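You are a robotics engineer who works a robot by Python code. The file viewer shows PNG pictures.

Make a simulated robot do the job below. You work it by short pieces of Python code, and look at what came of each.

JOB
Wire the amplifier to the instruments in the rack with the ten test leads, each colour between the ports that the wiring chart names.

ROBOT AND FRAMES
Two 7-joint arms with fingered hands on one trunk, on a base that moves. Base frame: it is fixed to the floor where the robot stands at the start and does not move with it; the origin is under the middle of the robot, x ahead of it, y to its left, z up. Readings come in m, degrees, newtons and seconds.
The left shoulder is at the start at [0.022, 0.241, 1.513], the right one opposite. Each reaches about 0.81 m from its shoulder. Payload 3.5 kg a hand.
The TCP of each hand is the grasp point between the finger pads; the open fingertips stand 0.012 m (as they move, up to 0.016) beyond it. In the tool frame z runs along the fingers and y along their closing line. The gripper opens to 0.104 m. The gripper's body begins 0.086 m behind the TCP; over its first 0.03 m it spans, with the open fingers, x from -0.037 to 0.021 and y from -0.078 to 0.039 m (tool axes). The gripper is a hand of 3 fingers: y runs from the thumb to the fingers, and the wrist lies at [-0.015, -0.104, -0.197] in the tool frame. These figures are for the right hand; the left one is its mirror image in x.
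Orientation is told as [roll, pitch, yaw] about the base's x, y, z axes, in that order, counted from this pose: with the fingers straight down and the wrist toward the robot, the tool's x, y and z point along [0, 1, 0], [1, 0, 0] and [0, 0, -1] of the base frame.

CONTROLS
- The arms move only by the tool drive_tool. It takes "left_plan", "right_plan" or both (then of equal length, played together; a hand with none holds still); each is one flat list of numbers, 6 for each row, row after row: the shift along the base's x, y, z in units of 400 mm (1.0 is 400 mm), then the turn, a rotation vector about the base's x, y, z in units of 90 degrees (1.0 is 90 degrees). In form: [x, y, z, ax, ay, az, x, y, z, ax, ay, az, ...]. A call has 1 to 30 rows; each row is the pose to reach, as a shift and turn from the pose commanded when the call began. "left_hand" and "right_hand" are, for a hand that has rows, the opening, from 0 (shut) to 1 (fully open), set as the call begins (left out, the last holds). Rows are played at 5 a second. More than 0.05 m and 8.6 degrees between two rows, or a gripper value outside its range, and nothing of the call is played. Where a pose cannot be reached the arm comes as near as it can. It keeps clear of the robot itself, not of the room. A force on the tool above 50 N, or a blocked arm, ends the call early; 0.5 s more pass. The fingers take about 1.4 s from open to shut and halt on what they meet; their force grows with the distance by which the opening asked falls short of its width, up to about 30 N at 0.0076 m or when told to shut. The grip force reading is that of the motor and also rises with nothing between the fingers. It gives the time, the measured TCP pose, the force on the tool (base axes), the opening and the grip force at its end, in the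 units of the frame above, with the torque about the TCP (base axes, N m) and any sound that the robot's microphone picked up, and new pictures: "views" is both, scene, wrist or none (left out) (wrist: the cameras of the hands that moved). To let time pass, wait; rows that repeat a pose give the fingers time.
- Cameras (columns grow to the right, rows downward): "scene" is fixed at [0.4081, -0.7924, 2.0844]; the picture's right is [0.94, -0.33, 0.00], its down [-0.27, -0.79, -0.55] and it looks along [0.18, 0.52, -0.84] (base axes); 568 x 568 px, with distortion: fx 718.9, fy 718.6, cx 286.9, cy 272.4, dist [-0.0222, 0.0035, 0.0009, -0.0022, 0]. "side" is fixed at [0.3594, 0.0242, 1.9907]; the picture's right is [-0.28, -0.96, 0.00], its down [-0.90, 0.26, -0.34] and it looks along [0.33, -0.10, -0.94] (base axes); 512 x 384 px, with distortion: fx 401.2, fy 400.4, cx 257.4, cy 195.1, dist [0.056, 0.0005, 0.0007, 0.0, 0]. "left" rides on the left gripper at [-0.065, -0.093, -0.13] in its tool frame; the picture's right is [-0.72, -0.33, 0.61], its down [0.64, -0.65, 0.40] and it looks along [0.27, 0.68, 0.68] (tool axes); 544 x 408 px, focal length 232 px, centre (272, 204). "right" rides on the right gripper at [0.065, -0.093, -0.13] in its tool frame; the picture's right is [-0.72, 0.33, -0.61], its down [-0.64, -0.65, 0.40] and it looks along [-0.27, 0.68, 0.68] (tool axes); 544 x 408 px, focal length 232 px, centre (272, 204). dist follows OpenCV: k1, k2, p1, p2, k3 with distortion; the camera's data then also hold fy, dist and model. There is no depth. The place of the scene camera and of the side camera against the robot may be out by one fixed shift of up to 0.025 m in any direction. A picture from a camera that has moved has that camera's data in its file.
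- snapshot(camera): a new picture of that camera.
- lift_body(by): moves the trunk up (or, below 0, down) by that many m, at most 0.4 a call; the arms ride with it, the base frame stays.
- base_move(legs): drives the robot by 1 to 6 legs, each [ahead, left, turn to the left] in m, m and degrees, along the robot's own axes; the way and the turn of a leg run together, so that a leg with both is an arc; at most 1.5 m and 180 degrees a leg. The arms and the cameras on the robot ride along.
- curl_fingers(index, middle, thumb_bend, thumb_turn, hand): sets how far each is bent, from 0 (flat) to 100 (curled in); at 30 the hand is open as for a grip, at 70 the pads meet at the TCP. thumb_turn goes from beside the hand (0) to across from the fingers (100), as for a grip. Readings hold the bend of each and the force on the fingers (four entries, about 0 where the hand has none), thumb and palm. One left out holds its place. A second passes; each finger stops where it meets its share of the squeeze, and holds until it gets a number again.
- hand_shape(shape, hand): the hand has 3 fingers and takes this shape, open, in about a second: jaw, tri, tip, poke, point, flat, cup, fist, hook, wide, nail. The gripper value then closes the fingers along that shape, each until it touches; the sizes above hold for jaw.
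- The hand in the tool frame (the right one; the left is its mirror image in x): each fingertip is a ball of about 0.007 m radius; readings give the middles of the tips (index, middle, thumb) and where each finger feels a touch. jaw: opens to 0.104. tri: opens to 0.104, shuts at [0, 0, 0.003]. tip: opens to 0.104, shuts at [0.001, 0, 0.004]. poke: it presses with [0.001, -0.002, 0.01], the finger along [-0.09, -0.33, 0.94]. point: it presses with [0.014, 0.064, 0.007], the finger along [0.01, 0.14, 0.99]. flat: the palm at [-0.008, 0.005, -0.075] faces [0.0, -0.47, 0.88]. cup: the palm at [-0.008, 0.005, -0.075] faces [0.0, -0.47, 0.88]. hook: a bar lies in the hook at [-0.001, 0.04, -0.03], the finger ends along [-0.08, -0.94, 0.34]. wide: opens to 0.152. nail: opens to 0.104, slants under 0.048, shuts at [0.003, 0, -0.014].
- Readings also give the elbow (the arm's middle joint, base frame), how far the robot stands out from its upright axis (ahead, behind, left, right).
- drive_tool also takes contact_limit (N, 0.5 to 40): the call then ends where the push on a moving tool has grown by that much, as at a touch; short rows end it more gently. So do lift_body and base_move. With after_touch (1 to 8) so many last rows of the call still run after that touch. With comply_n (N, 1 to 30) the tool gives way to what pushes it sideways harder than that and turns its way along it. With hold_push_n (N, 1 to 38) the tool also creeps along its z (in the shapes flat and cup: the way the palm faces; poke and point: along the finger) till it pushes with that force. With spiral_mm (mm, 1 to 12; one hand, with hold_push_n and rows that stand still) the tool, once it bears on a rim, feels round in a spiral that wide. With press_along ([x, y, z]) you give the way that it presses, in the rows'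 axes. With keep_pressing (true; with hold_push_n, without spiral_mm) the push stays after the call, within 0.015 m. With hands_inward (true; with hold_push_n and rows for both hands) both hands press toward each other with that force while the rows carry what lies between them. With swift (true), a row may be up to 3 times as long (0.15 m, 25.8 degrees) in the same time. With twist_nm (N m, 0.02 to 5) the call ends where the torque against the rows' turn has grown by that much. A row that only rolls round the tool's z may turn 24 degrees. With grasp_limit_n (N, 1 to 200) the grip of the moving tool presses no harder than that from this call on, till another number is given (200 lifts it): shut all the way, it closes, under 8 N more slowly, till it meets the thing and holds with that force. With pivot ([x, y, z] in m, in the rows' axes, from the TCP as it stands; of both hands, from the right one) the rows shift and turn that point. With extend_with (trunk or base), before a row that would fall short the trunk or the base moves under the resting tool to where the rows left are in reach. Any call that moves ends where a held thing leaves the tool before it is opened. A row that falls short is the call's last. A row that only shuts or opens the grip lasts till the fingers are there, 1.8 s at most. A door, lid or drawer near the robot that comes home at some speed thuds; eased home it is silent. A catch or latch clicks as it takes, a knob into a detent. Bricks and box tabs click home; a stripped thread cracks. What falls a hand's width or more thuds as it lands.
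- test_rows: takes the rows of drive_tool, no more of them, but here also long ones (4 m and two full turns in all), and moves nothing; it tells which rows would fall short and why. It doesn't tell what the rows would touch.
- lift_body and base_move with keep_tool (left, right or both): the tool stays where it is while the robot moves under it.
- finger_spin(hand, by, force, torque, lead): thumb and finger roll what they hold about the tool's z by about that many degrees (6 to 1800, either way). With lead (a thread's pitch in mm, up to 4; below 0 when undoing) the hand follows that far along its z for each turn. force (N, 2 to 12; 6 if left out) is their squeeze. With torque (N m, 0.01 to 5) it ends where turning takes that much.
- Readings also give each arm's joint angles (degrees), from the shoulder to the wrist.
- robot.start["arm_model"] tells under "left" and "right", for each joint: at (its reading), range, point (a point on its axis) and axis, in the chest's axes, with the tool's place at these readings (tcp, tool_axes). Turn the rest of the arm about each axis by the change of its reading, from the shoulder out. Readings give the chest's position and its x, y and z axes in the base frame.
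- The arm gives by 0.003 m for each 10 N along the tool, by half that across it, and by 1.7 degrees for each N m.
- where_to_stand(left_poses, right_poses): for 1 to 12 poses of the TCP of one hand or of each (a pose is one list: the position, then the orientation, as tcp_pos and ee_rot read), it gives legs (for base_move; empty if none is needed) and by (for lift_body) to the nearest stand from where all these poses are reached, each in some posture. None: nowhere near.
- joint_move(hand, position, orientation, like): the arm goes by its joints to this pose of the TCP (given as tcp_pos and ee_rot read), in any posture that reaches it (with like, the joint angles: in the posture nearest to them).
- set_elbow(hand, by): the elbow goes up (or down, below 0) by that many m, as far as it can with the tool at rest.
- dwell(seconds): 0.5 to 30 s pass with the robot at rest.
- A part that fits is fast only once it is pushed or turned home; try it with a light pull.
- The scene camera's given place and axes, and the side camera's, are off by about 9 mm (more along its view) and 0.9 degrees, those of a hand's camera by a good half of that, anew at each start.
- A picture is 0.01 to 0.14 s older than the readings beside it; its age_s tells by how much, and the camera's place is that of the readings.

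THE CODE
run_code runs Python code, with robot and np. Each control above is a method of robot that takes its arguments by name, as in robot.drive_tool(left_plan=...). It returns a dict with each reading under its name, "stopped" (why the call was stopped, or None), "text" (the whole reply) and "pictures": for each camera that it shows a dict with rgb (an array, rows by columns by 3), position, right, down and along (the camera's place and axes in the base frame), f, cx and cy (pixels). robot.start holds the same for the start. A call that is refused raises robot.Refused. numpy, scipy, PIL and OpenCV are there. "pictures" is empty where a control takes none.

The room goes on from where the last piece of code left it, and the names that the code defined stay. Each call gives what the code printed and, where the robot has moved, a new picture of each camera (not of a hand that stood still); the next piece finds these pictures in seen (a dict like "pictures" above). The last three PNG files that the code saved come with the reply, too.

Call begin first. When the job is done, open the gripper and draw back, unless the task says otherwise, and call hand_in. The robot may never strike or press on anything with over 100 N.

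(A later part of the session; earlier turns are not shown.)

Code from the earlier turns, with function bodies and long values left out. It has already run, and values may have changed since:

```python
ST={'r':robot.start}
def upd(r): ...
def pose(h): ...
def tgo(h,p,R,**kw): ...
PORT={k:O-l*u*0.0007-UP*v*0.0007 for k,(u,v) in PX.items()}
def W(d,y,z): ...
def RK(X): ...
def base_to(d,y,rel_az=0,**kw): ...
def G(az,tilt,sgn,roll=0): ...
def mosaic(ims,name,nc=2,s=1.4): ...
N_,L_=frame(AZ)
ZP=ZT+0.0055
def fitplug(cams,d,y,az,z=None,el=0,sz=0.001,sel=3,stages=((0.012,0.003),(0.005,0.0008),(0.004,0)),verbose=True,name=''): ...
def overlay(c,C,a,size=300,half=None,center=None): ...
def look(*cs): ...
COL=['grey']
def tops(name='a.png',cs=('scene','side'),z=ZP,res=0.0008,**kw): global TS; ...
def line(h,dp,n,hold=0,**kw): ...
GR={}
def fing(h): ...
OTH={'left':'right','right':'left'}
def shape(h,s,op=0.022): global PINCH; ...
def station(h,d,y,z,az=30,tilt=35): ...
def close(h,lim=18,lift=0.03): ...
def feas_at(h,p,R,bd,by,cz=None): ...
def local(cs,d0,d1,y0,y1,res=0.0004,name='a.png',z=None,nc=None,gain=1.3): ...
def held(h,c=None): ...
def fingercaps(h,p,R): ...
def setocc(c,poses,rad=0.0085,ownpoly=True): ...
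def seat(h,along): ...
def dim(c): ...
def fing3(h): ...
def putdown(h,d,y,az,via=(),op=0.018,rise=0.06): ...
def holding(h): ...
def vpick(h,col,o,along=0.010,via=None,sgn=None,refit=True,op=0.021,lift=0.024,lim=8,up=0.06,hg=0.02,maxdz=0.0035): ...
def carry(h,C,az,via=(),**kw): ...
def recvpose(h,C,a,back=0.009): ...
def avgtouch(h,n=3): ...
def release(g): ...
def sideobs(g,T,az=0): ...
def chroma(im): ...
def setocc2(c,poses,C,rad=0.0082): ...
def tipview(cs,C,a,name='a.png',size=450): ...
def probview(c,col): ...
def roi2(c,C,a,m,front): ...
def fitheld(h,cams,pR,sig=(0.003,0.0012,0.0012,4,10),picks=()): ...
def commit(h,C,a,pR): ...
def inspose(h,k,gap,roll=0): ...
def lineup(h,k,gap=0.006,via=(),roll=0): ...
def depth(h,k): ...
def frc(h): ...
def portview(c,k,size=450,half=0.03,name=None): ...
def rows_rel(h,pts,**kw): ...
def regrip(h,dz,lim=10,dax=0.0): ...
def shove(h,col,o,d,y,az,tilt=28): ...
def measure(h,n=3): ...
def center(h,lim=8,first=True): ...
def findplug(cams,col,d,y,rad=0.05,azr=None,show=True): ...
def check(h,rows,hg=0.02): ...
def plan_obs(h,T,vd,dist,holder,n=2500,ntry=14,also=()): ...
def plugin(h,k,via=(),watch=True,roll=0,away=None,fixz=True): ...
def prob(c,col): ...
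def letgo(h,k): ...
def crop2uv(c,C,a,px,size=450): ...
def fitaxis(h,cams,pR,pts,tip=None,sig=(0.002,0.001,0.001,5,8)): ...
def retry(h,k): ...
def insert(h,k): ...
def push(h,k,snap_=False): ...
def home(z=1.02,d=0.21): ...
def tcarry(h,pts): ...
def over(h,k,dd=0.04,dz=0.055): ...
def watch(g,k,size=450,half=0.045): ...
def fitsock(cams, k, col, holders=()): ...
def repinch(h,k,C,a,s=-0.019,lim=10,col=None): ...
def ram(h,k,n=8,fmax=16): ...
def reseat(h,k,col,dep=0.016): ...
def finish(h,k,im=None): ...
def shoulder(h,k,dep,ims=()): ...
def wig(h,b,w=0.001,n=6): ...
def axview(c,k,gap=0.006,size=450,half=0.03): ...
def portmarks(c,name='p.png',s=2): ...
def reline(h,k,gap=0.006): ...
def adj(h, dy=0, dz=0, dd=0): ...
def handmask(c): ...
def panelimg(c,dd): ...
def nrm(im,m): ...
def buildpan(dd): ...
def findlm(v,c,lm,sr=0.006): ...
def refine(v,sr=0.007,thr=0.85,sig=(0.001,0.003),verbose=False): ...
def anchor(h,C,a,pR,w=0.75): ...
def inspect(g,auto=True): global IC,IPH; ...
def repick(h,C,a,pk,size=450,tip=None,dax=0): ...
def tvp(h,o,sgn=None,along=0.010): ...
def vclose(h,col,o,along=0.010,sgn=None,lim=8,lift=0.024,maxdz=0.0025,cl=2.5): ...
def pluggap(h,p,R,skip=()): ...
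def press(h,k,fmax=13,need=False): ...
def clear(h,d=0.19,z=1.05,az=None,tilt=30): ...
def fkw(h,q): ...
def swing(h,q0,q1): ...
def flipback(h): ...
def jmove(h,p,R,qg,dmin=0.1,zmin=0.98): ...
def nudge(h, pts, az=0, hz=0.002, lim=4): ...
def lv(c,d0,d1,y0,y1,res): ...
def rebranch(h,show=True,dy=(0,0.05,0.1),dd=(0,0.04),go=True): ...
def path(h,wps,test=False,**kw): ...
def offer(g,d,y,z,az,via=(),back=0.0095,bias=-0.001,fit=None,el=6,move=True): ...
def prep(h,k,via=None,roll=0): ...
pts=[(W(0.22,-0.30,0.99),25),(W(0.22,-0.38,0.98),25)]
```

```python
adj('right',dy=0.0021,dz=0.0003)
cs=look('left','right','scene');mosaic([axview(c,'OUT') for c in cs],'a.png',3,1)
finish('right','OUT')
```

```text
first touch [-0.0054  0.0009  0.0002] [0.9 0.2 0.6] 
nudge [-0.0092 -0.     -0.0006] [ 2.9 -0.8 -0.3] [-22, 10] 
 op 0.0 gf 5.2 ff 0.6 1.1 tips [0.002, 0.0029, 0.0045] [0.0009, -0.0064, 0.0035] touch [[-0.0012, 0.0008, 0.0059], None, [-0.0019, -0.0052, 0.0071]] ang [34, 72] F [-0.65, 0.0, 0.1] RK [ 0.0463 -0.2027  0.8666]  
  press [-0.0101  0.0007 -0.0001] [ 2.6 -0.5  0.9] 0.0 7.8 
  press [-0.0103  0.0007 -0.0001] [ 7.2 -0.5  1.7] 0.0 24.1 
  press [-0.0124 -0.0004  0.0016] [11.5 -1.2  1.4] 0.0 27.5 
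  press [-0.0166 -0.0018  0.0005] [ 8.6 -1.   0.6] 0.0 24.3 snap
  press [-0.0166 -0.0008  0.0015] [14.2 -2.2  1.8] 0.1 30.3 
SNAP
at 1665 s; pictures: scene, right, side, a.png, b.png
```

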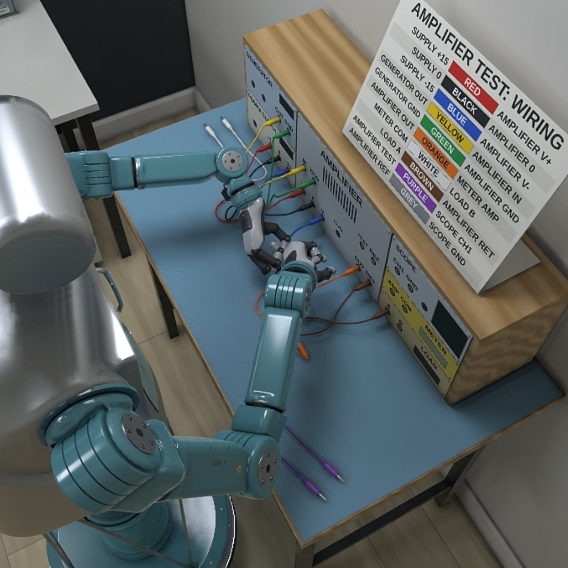

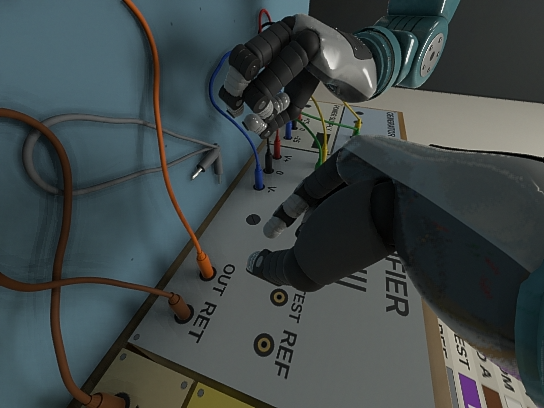

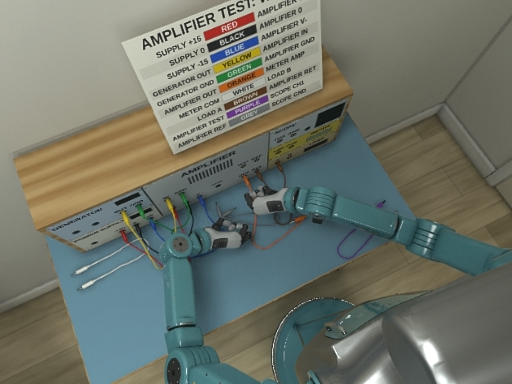

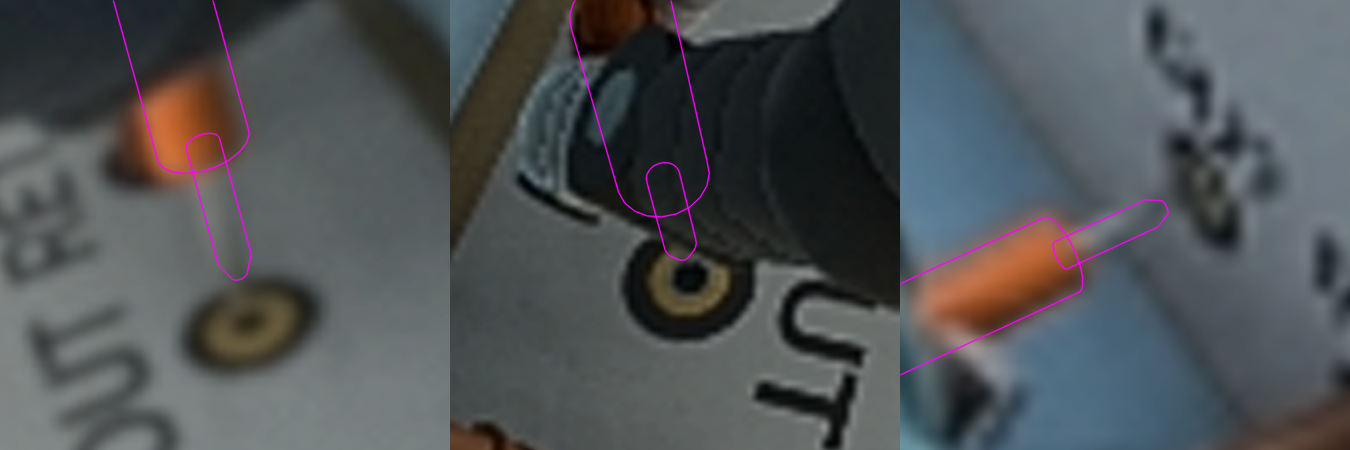

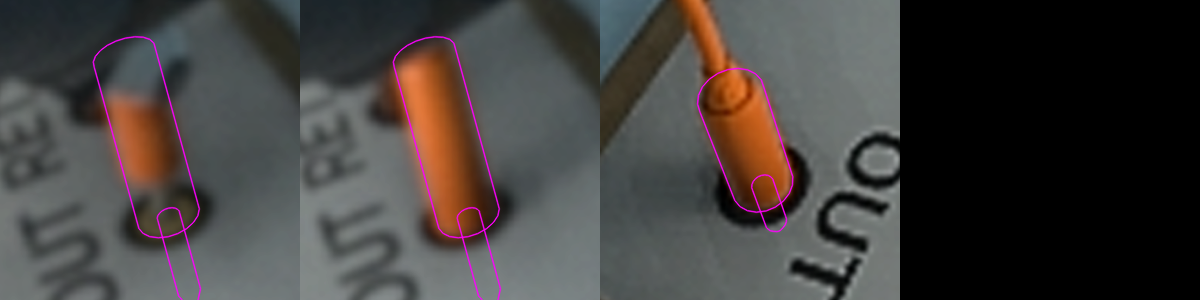

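```python
clear('right',z=1.02);clear('left',z=1.0)
tgo('right',W(0.2,-0.53,1.02),G(10,40,1))
tgo('left',W(0.15,-0.25,0.95),G(75,0,-1))
TS=look('left','scene','side')
o=findplug(TS[:1],'orange',0.19,-0.295,rad=0.04)
local(TS,0.05,0.33,-0.12,-0.42,res=0.0007)
```

```text
orange 0.71 d 0.1834 y -0.2959 z 0.8257 az 87.5 el 2.8 [('left', 0.79)]
at 1674 s; pictures: scene, right, left, side, f.png, a.png
```

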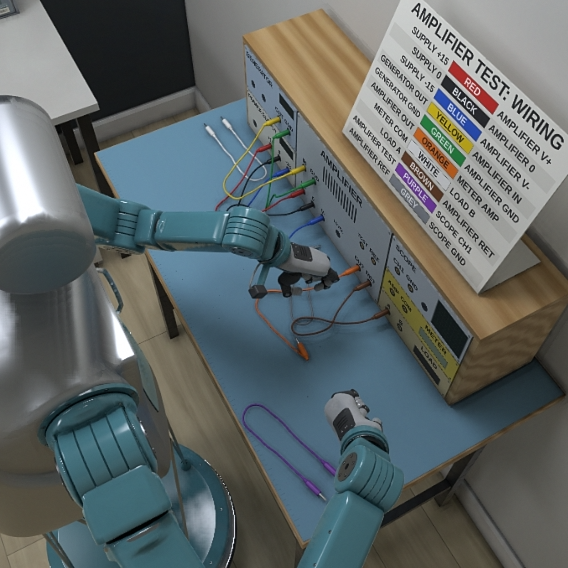

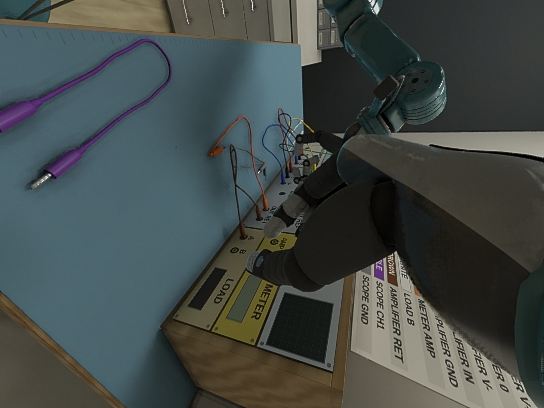

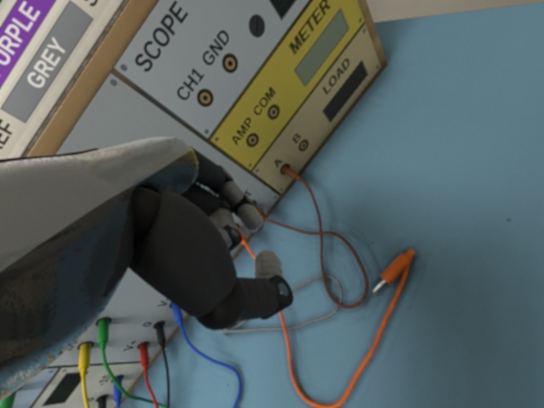

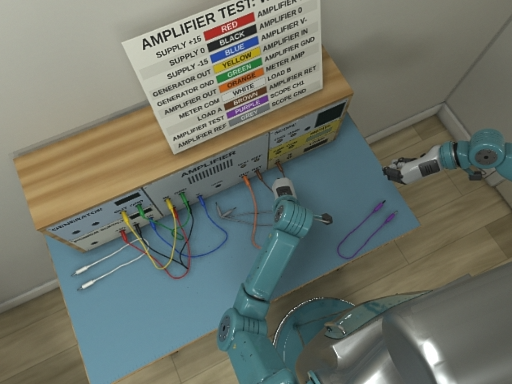

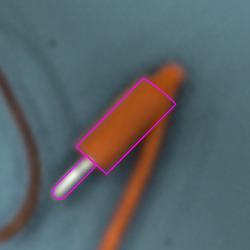

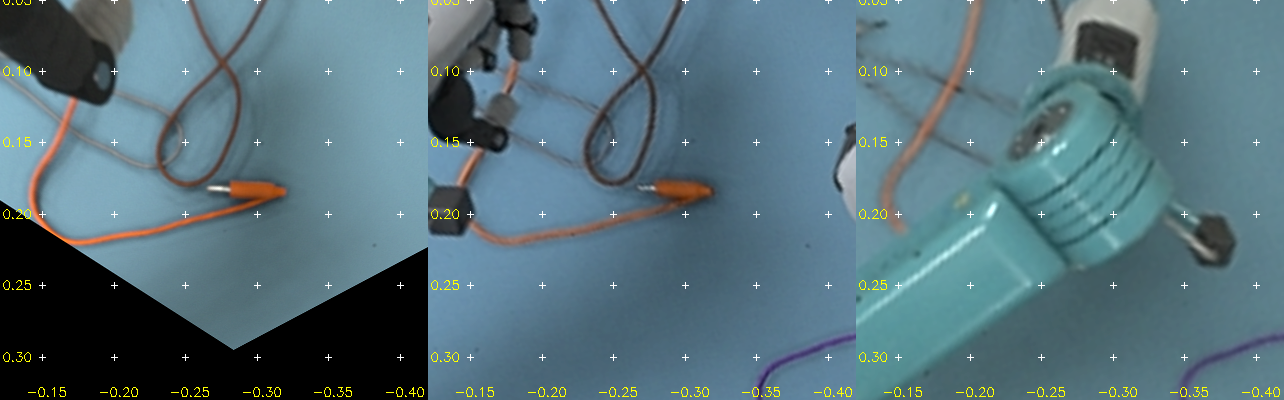

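```python
arc=[(0.1925,-0.272)]+[(0.184-0.038*np.cos(np.radians(t)),-0.312+0.038*np.sin(np.radians(t))) for t in(80,55,30,5,-20)]
nudge('left',arc,az=20)
clear('left',z=1.0);shape('left','tip',0.024)
shape('right','nail')
tgo('right',W(0.15,-0.37,0.95),G(-35,0,1))
TS=look('right','scene','side')
o=findplug(TS[:1],'orange',0.17,-0.325,rad=0.04)
local(TS,0.05,0.33,-0.12,-0.42,res=0.0007)
```

```text
[ 0.1903 -0.2719  0.8321] None
[ 0.1472 -0.325   0.8322] None
orange 0.87 d 0.1627 y -0.3324 z 0.8257 az -24.0 el -1.0 [('right', 0.89)]
at 1698 s; pictures: scene, right, left, side, f.png, a.png
```

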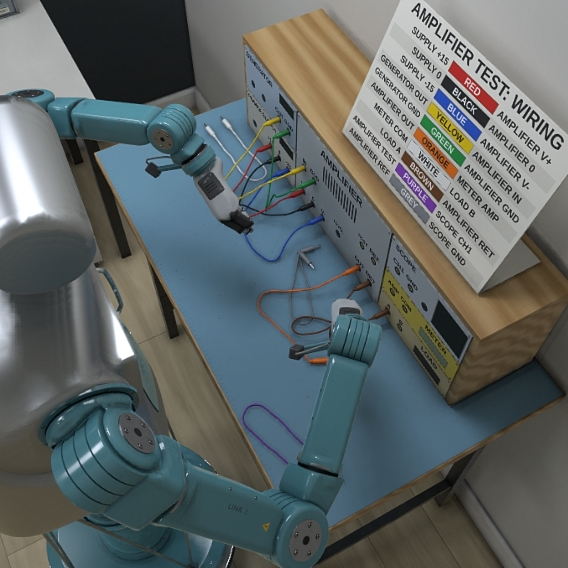

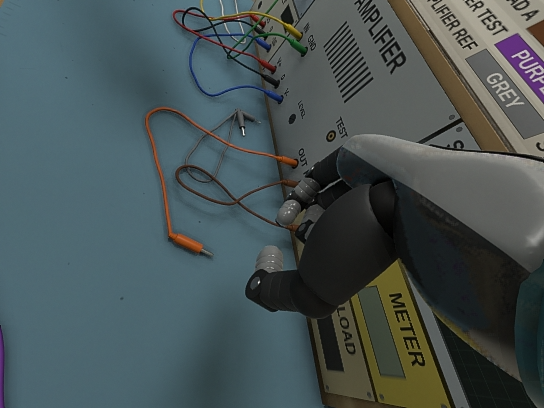

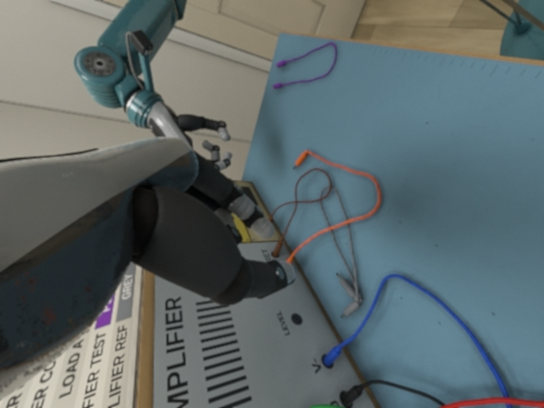

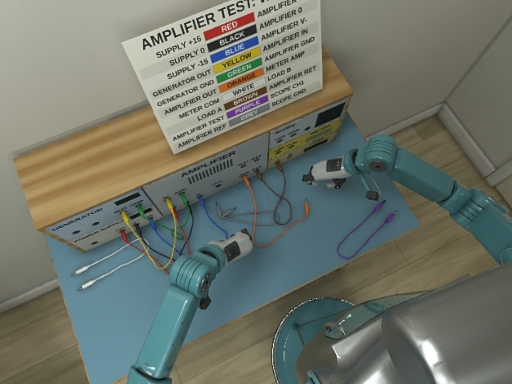

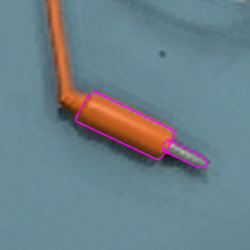

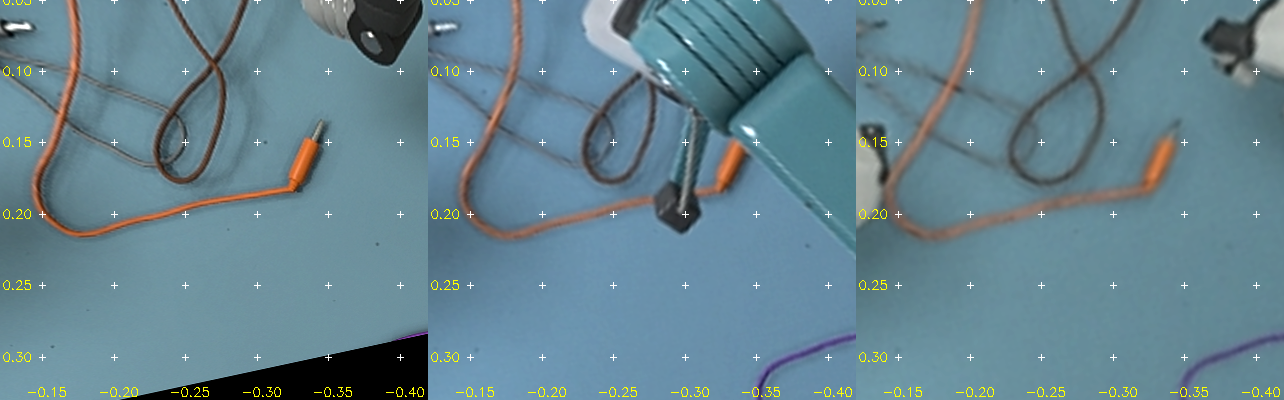

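```python
o=vpick('right','orange',o,along=0.010,refit=False)
tgo('left',W(0.25,-0.14,1.04),G(-15,45,-1))
offer('right',0.15,-0.33,0.945,-20)
C,a=inspect('right')
```

```text
touch dz 0.0002 [[0.0062, 0.0134, -0.007], None, None] True
 op 0.0063 gf 8.1 ff 6.4 6.2 tips [0.004, 0.0084, -0.0142] [0.0027, -0.0113, -0.0158] touch [[0.0032, 0.0039, -0.0143], None, [0.0032, -0.0066, -0.0149]] ang [-1, 11] F [1.2, 0.4, -0.1] RK [ 0.1507 -0.3381  0.8363]  
 op 0.0063 gf 8.1 ff 6.3 6.2 tips [0.004, 0.0084, -0.0142] [0.0027, -0.0113, -0.0158] touch [[0.0035, 0.0041, -0.0137], None, [0.003, -0.0072, -0.0151]] ang [7, 10] F [-0.3, -0.2, 0.1] RK [ 0.1366 -0.3328  0.9357]  
held fit [ 0.4 -0.4 -0.  -1.2  7.8] [('right', 0.045), ('left', 0.085)] tip [ 0.1208 -0.3412  0.9523] az -21.4 el 8.0
 off -0.1 9.6;
 op 0.0022 gf 7.5 ff 8.1 8.2 tips [-0.0005, 0.0075, 0.0044] [-0.0012, -0.0123, 0.003] touch [[-0.0008, 0.0034, 0.0036], None, [-0.0006, -0.0068, 0.0024]] ang [-11, -6] F [0.4, -0.3, 0.2] RK [ 0.1602 -0.3243  0.9483]  
 op 0.0016 gf 7.8 ff 7.9 8.0 tips [-0.0005, 0.0075, 0.0044] [-0.0012, -0.0123, 0.003] touch [[-0.0013, 0.0031, 0.0042], None, [-0.0008, -0.0072, 0.0042]] ang [-3, 13] F [0.3, -0.3, 0.7] RK [ 0.1601 -0.3241  0.9483]  
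 off -0.5 8.0;landmarks 9 12 9
held fit [-1.4  0.7 -2.3 -6.2  6.1] [('right', 0.038), ('right', 0.026)] tip [ 0.1208 -0.3342  0.9475] az -15.2 el 2.2
anchor shift mm [ 0.6 -2.3]
at 1719 s; pictures: scene, right, left, side, o.png, a.png
```

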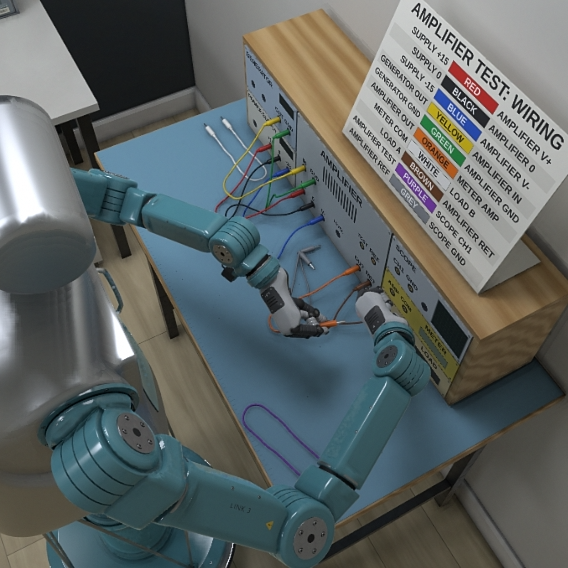

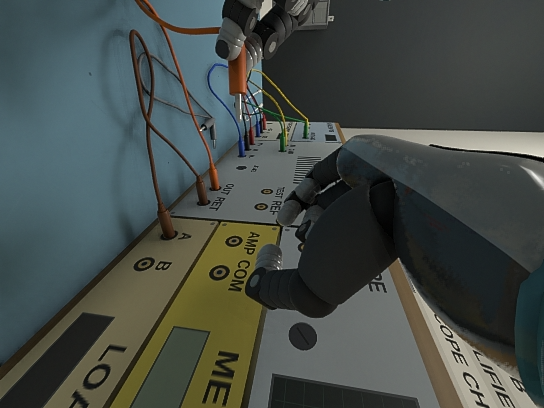

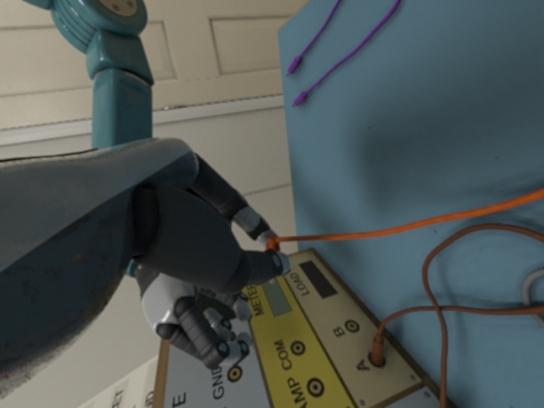

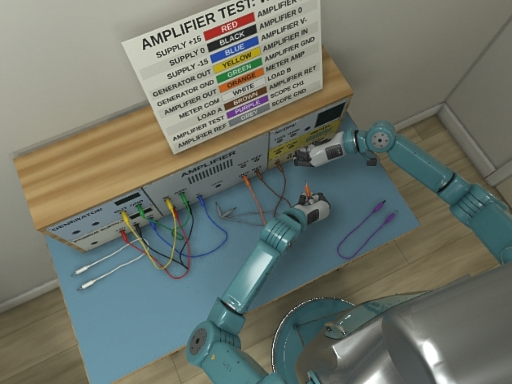

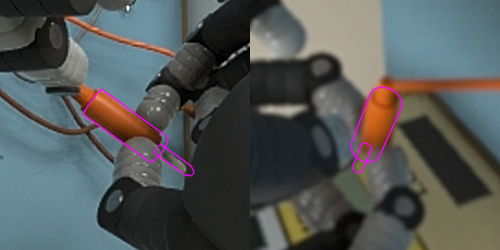

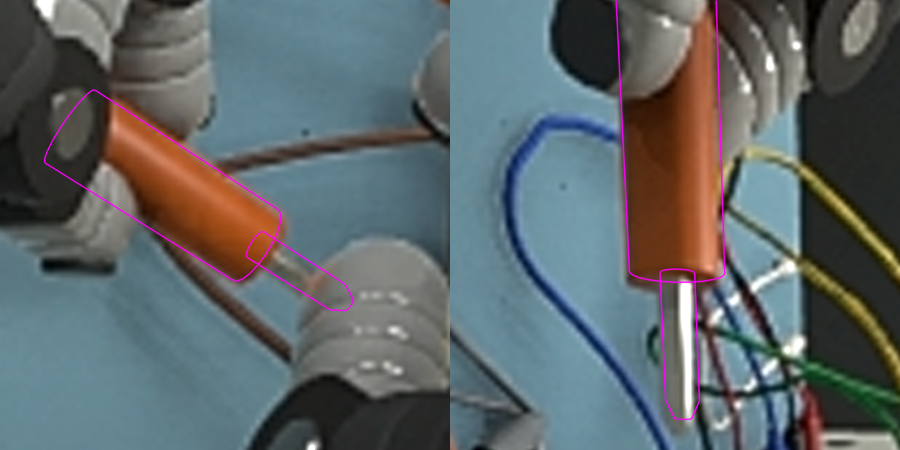

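```python
GR['left']['C']=GR['left']['C']+GR['left']['a']*0.001
prep('left','MA',via=over('left','MA',0.05,0.02))
```

```text
plug gaps [('LA', 0.056), ('RET', 0.066), ('OUT', 0.086)]
corr [-0.0008  0.0013  0.001 ]
 op 0.0016 gf 8.1 ff 7.8 7.8 tips [-0.0005, 0.0075, 0.0044] [-0.0012, -0.0123, 0.003] touch [[-0.0007, 0.0037, 0.0041], None, [-0.0002, -0.0072, 0.0044]] ang [-5, 15] F [0.5, -0.3, 0.3] RK [ 0.0479 -0.3145  0.9279]  
tip - port [ 0.0063  0.0007 -0.0004]
landmarks [17, 8, 13]
at 1723 s; pictures: scene, right, left, side, a.png
```

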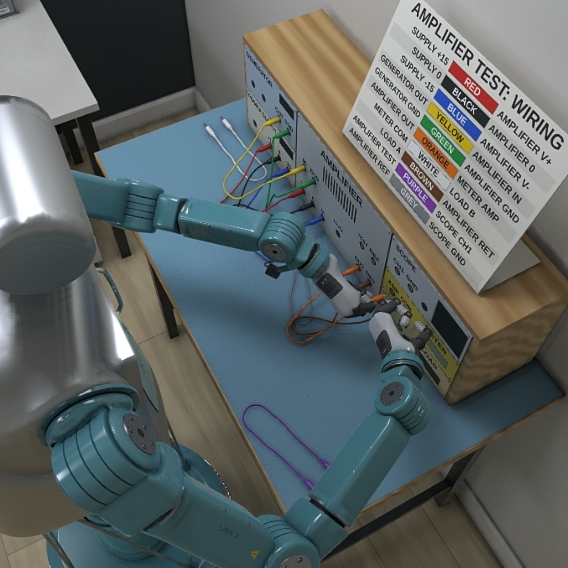

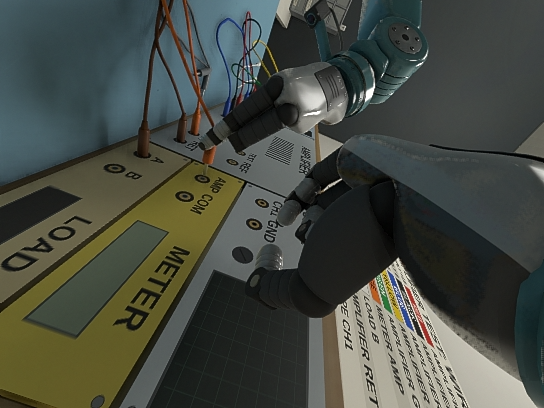

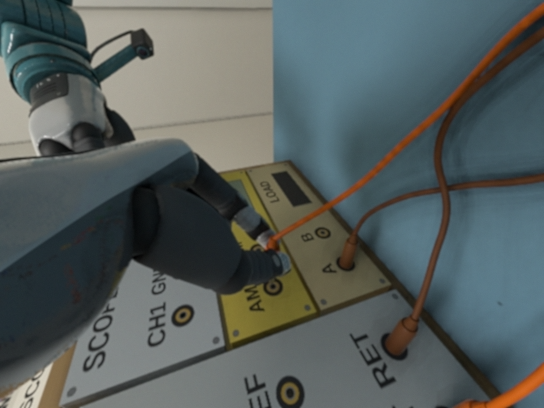

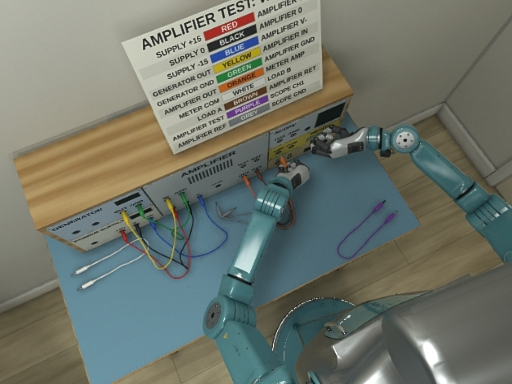

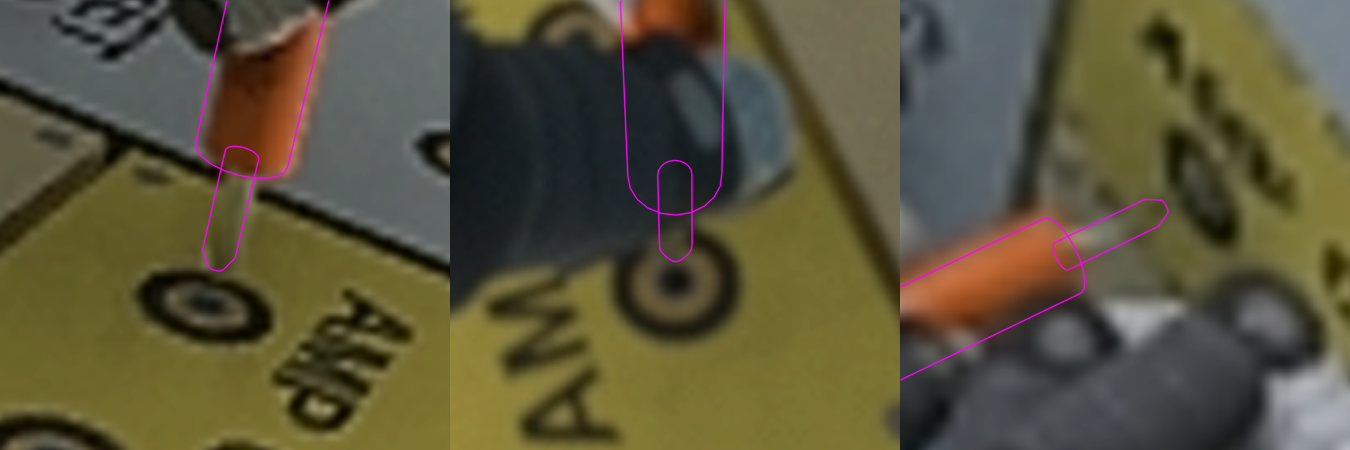

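```python
adj('left',dy=0.001,dz=0.0005)
finish('left','MA')
```

```text
first touch [ 0.0002 -0.0008  0.0009] [2.2 0.5 0. ] 
Traceback (most recent call last):
  File "code186", line 3, in <module>
    finish('left','MA')
    ~~~~~~^^^^^^^^^^^^^
  File "code114", line 5, in finish
    line(h,-N_*0.005,1);raise RuntimeError('pin met the face')
                        ^^^^^^^^^^^^^^^^^^^^^^^^^^^^^^^^^^^^^^
RuntimeError: pin met the face
at 1726 s; pictures: scene, side
```

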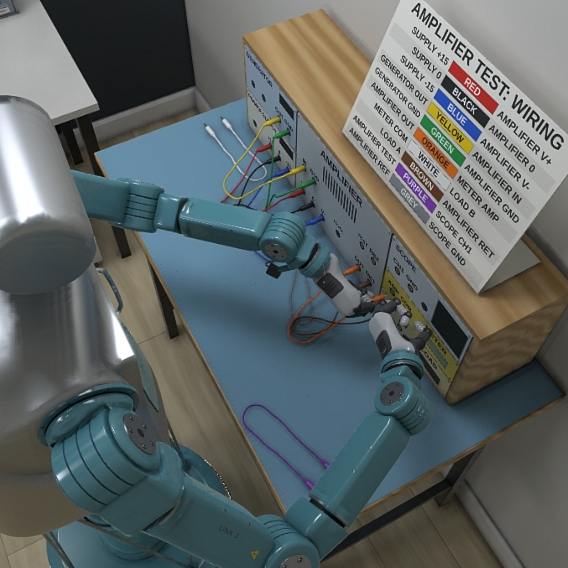

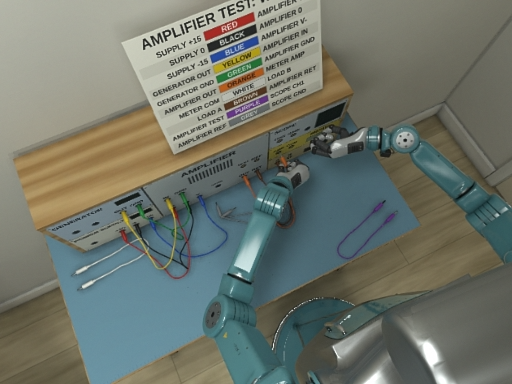

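```python
def peek(h,k,half=0.02):
    g=depth(h,k);print(g)
    cs=look(OTH[h],h,'scene');mosaic([overlay(c,PORT[k]-N_*(g[0]+0.031),N_,450,half=half*c['f']/np.linalg.norm(PORT[k]-c['position']),center=PORT[k]-N_*0.008) for c in cs],'a.png',3,1)
line('left',N_*0.002,1,hold=1);peek('left','MA')
```

```text
[0.0024 0.0004 0.0002]
at 1727 s; pictures: scene, side, a.png
```

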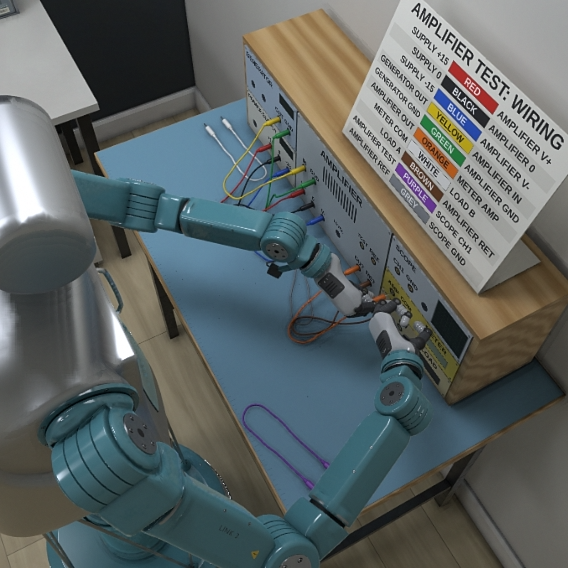

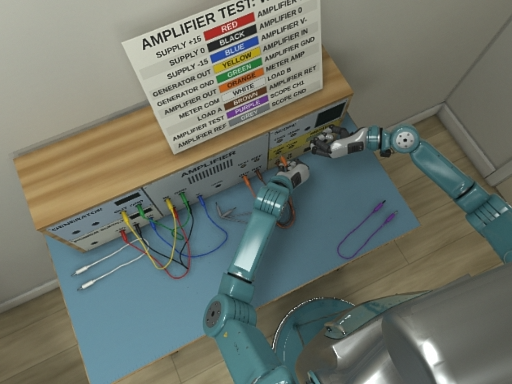

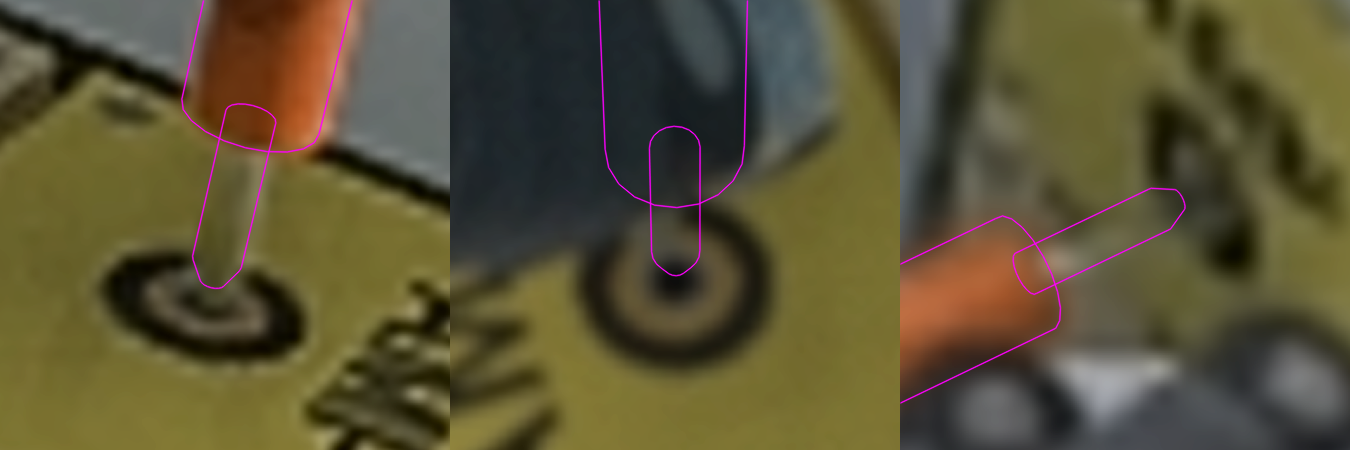

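```python
adj('left',dy=-0.0005,dz=0.0007)
print(depth('left','MA'))
finish('left','MA')
```

```text
[0.0008 0.0002 0.0013]
first touch [-0.0056  0.0004  0.    ] [0.2 0.2 0.2] 
nudge [-0.0089 -0.0003  0.0005] [ 2.6 -0.   0.2] [-5, -9] 
 op 0.0 gf 5.1 ff 0.9 0.4 tips [-0.0015, 0.0042, 0.004] [0.0003, -0.0055, 0.0035] touch [[0.0017, 0.0038, 0.0075], None, [0.0025, -0.002, 0.0064]] ang [83, 40] F [-0.7, -0.09, -0.01] RK [ 0.0459 -0.3127  0.9287]  
  press [-0.0106 -0.0006 -0.0003] [5.3 0.6 1.2] 2.2 1.8 
  press [-0.0118 -0.0001  0.0001] [ 7.5 -0.4  0.6] 6.5 4.6 
  press [-0.0132 -0.0016  0.0007] [9.7 2.8 2.4] 0.0 14.7 
  press [-0.0147 -0.0005  0.0007] [12.9  2.3  2.5] 0.0 16.5 
  press [-0.0181  0.0017  0.0015] [9.3 0.7 0.6] 0.1 13.4 snap
  press [-0.0184  0.0012  0.0016] [13.8  2.   0.8] 0.1 16.8 
SNAP
at 1755 s; pictures: scene, left, side, b.png
```

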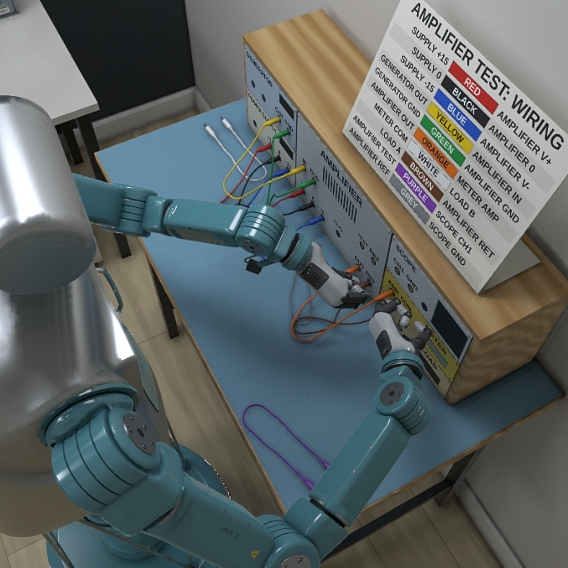

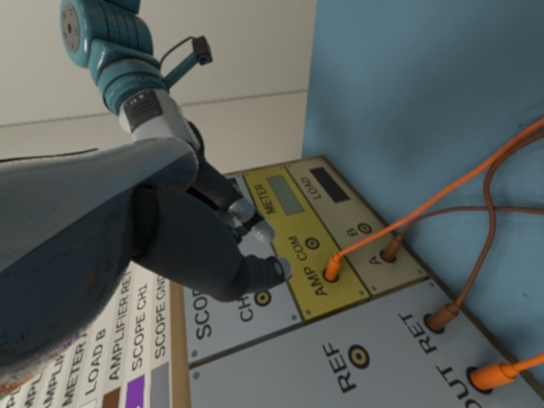

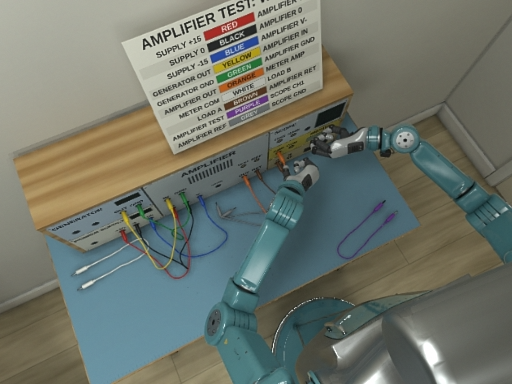

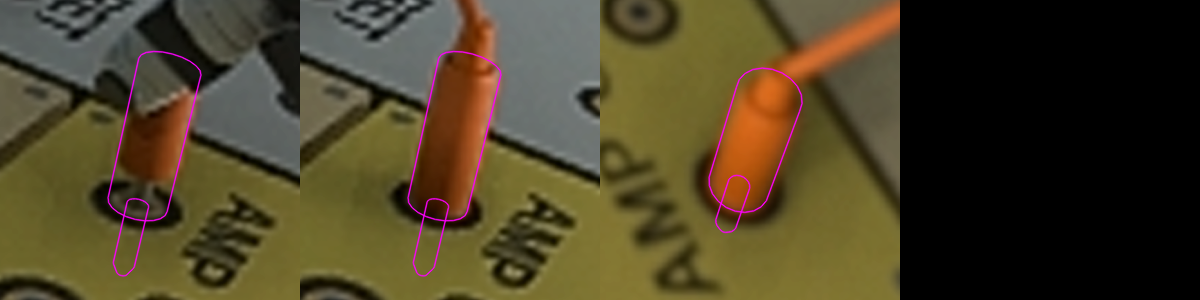

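```python
clear('left',z=1.02);clear('right',z=1.02)
shape('left','nail');shape('right','tip',0.024)
tgo('left',W(0.24,-0.10,1.03),G(0,25,-1));tgo('right',W(0.24,-0.46,1.02),G(0,25,1))
base_to(0.63,0.04)
tgo('left',W(0.15,0.30,0.98),G(60,0,-1))
tgo('left',W(0.10,0.375,0.94),G(90,0,-1))
TS=look('left','scene','side')
COL[0]='white';o=fitplug(TS[:1],0.089,0.327,96,sz=0.0005,sel=1,stages=((0.007,0.0015),(0.004,0)))
mosaic([overlay(TS[0],o['C'],o['a'],300)],'f.png',1,1)
local(TS,0.0,0.25,0.42,0.08,res=0.0007)
```

```text
base [0.6282 0.0391 0.    ] 0.19017547682547864 None
 d 0.0895 y 0.3241 z 0.8262 az 94.5 el -0.2 [('left', 0.84)]
at 1775 s; pictures: scene, right, left, side, f.png, a.png
```

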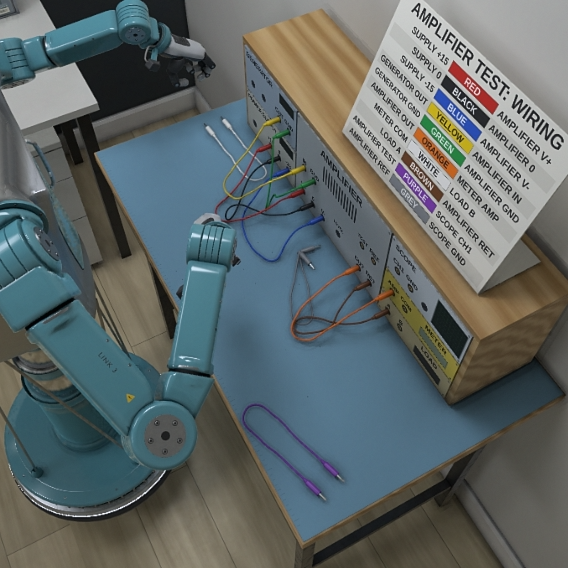

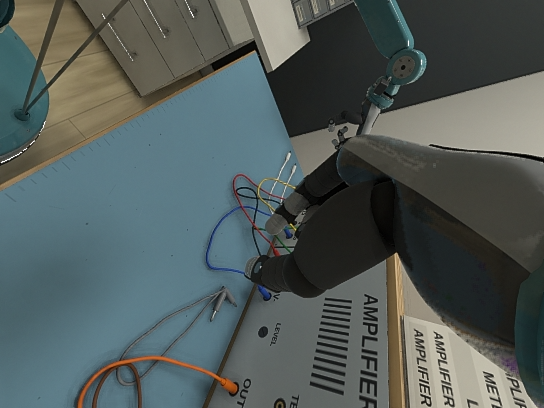

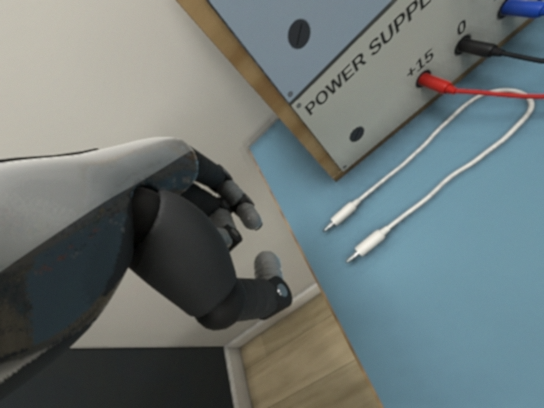

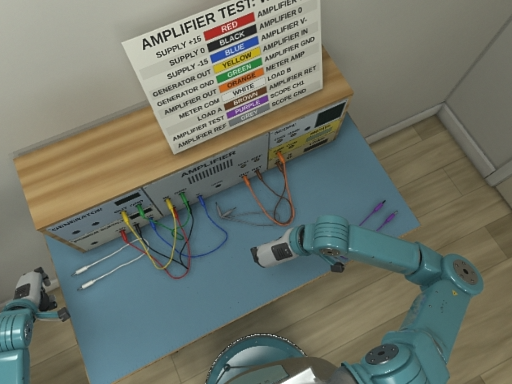

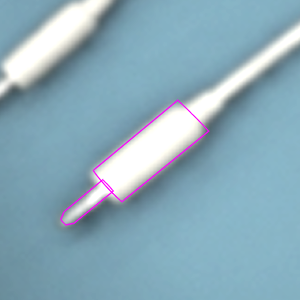

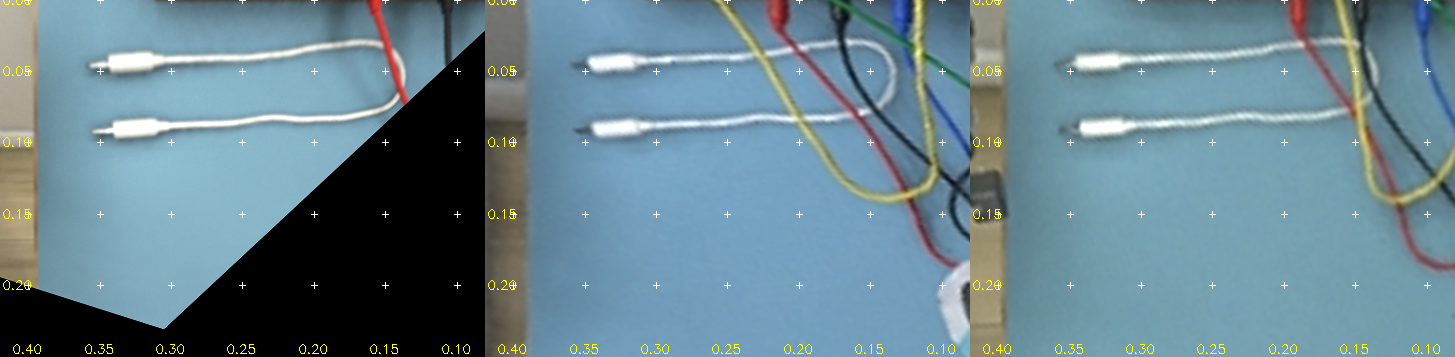

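```python
o=dict(o);o['C']=W(0.0902,0.3255,ZP)
o=vpick('left','white',o,along=0.010,refit=False)
pts=[(W(0.12,0.365,0.875),95),(W(0.18,0.36,0.93),75),(W(0.21,0.32,0.97),45)]
print(tcarry('left',pts)[:200]);carry('left',*pts[-1],via=pts[:-1],step=0.015)
tops()
```

```text
touch dz 0.0014 [[-0.0058, 0.0134, -0.0076], None, None] True
 op 0.0056 gf 8.1 ff 5.0 5.1 tips [-0.0041, 0.009, -0.0139] [-0.0016, -0.0104, -0.016] touch [[-0.0031, 0.0041, -0.0113], None, [-0.0029, -0.0059, -0.0129]] ang [28, 35] F [0.1, 0.3, 0.3] RK [0.0907 0.3383 0.8366]  
every row is in reach
left fingertips at the last pose, as now bent (base frame): [[0.529, 0.42, 0.973], [0.527, 0.437, 1.017], [0.514, 0.433, 0.975]]
 op 0.0049 gf 8.3 ff 6.0 6.0 tips [-0.0039, 0.0084, -0.0141] [-0.0041, -0.0105, -0.0149] touch [[-0.003, 0.003, -0.012], None, [-0.002, -0.0058, -0.0134]] ang [21, 18] F [0.5, 0.3, -0.1] RK [0.1996 0.3278 0.9579]
at 1786 s; pictures: scene, left, side, a.png
```

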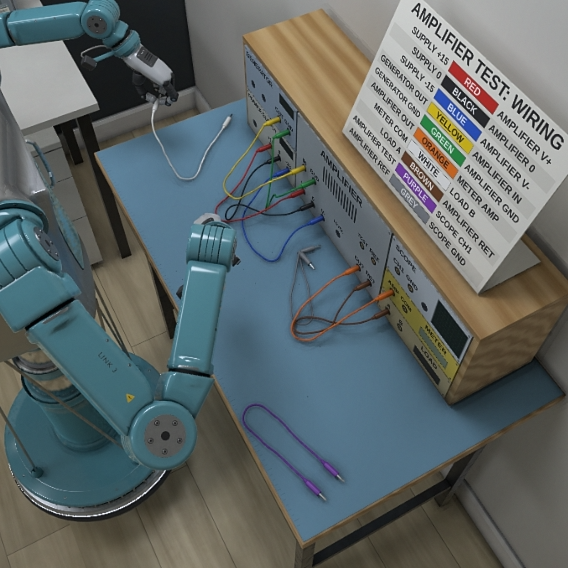

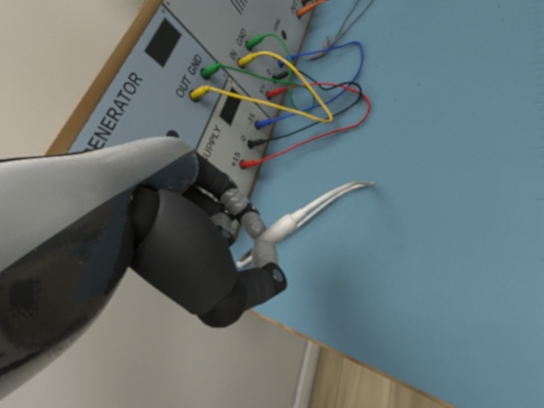

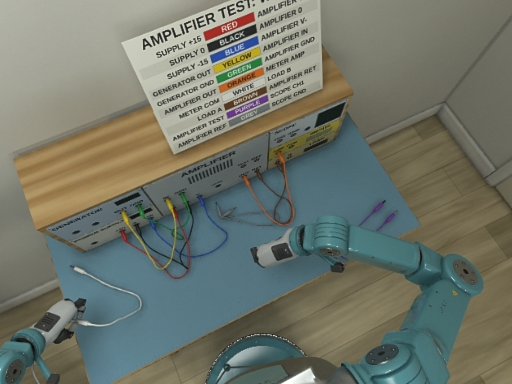

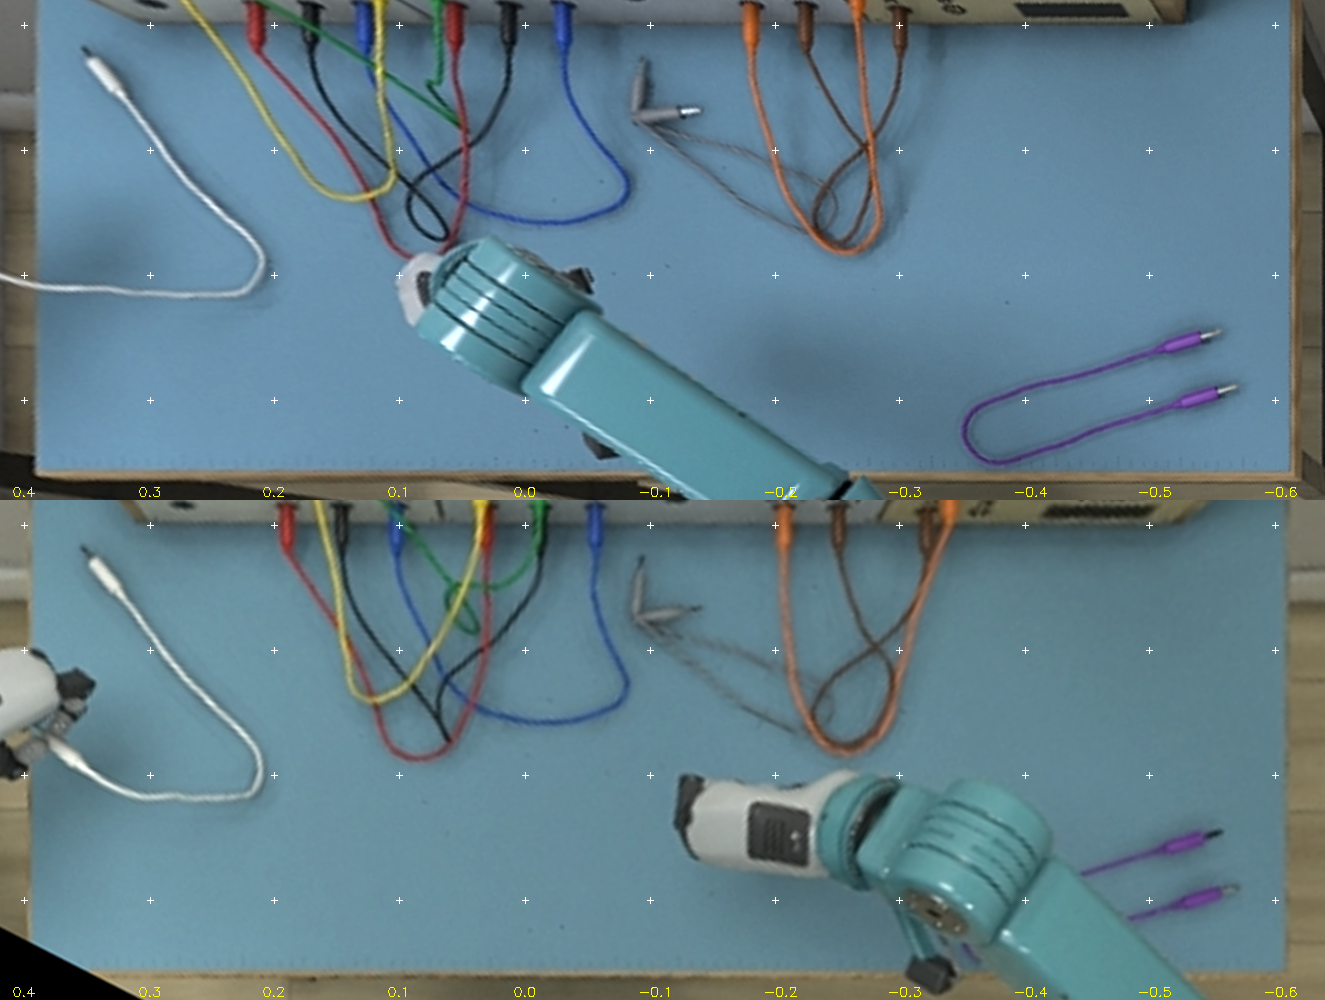

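```python
print(ST['r']['chest position'])
carry('left',W(0.27,0.30,0.97),35,step=0.02)
r=upd(robot.lift_body(by=0.18));print(r['stopped'],r['chest position'],RK(pose('left')[0]),RK(pose('right')[0]));fing('left')
carry('left',W(0.27,0.14,1.15),25,step=0.02)
tops()
```

```text
[0.1772, 0.0698, 1.2807]
 op 0.0049 gf 7.9 ff 6.0 6.1 tips [-0.0039, 0.0084, -0.0141] [-0.0041, -0.0105, -0.0149] touch [[-0.003, 0.0026, -0.0101], None, [-0.0033, -0.0062, -0.013]] ang [35, 24] F [-0.6, -0.3, -0.3] RK [0.2593 0.3079 0.9609]  
None [0.1566, 0.0667, 1.4577] [0.2599 0.3073 1.1401] [ 0.2539 -0.1462  1.1979]
 op 0.0044 gf 8.3 ff 6.0 6.0 tips [-0.0039, 0.0084, -0.0141] [-0.0018, -0.0103, -0.0147] touch [[-0.0018, 0.0028, -0.0112], None, [-0.002, -0.0057, -0.0125]] ang [27, 26] F [-1.0, -0.3, -0.7] RK [0.2599 0.3073 1.1401]  
 op 0.0044 gf 8.2 ff 6.2 6.1 tips [-0.0039, 0.0084, -0.0141] [-0.0018, -0.0103, -0.0147] touch [[-0.0016, 0.0028, -0.0117], None, [-0.0021, -0.0061, -0.0121]] ang [23, 32] F [0.1, 0.1, -0.1] RK [0.2579 0.1454 1.14  ]
at 1793 s; pictures: scene, right, left, side, a.png
```

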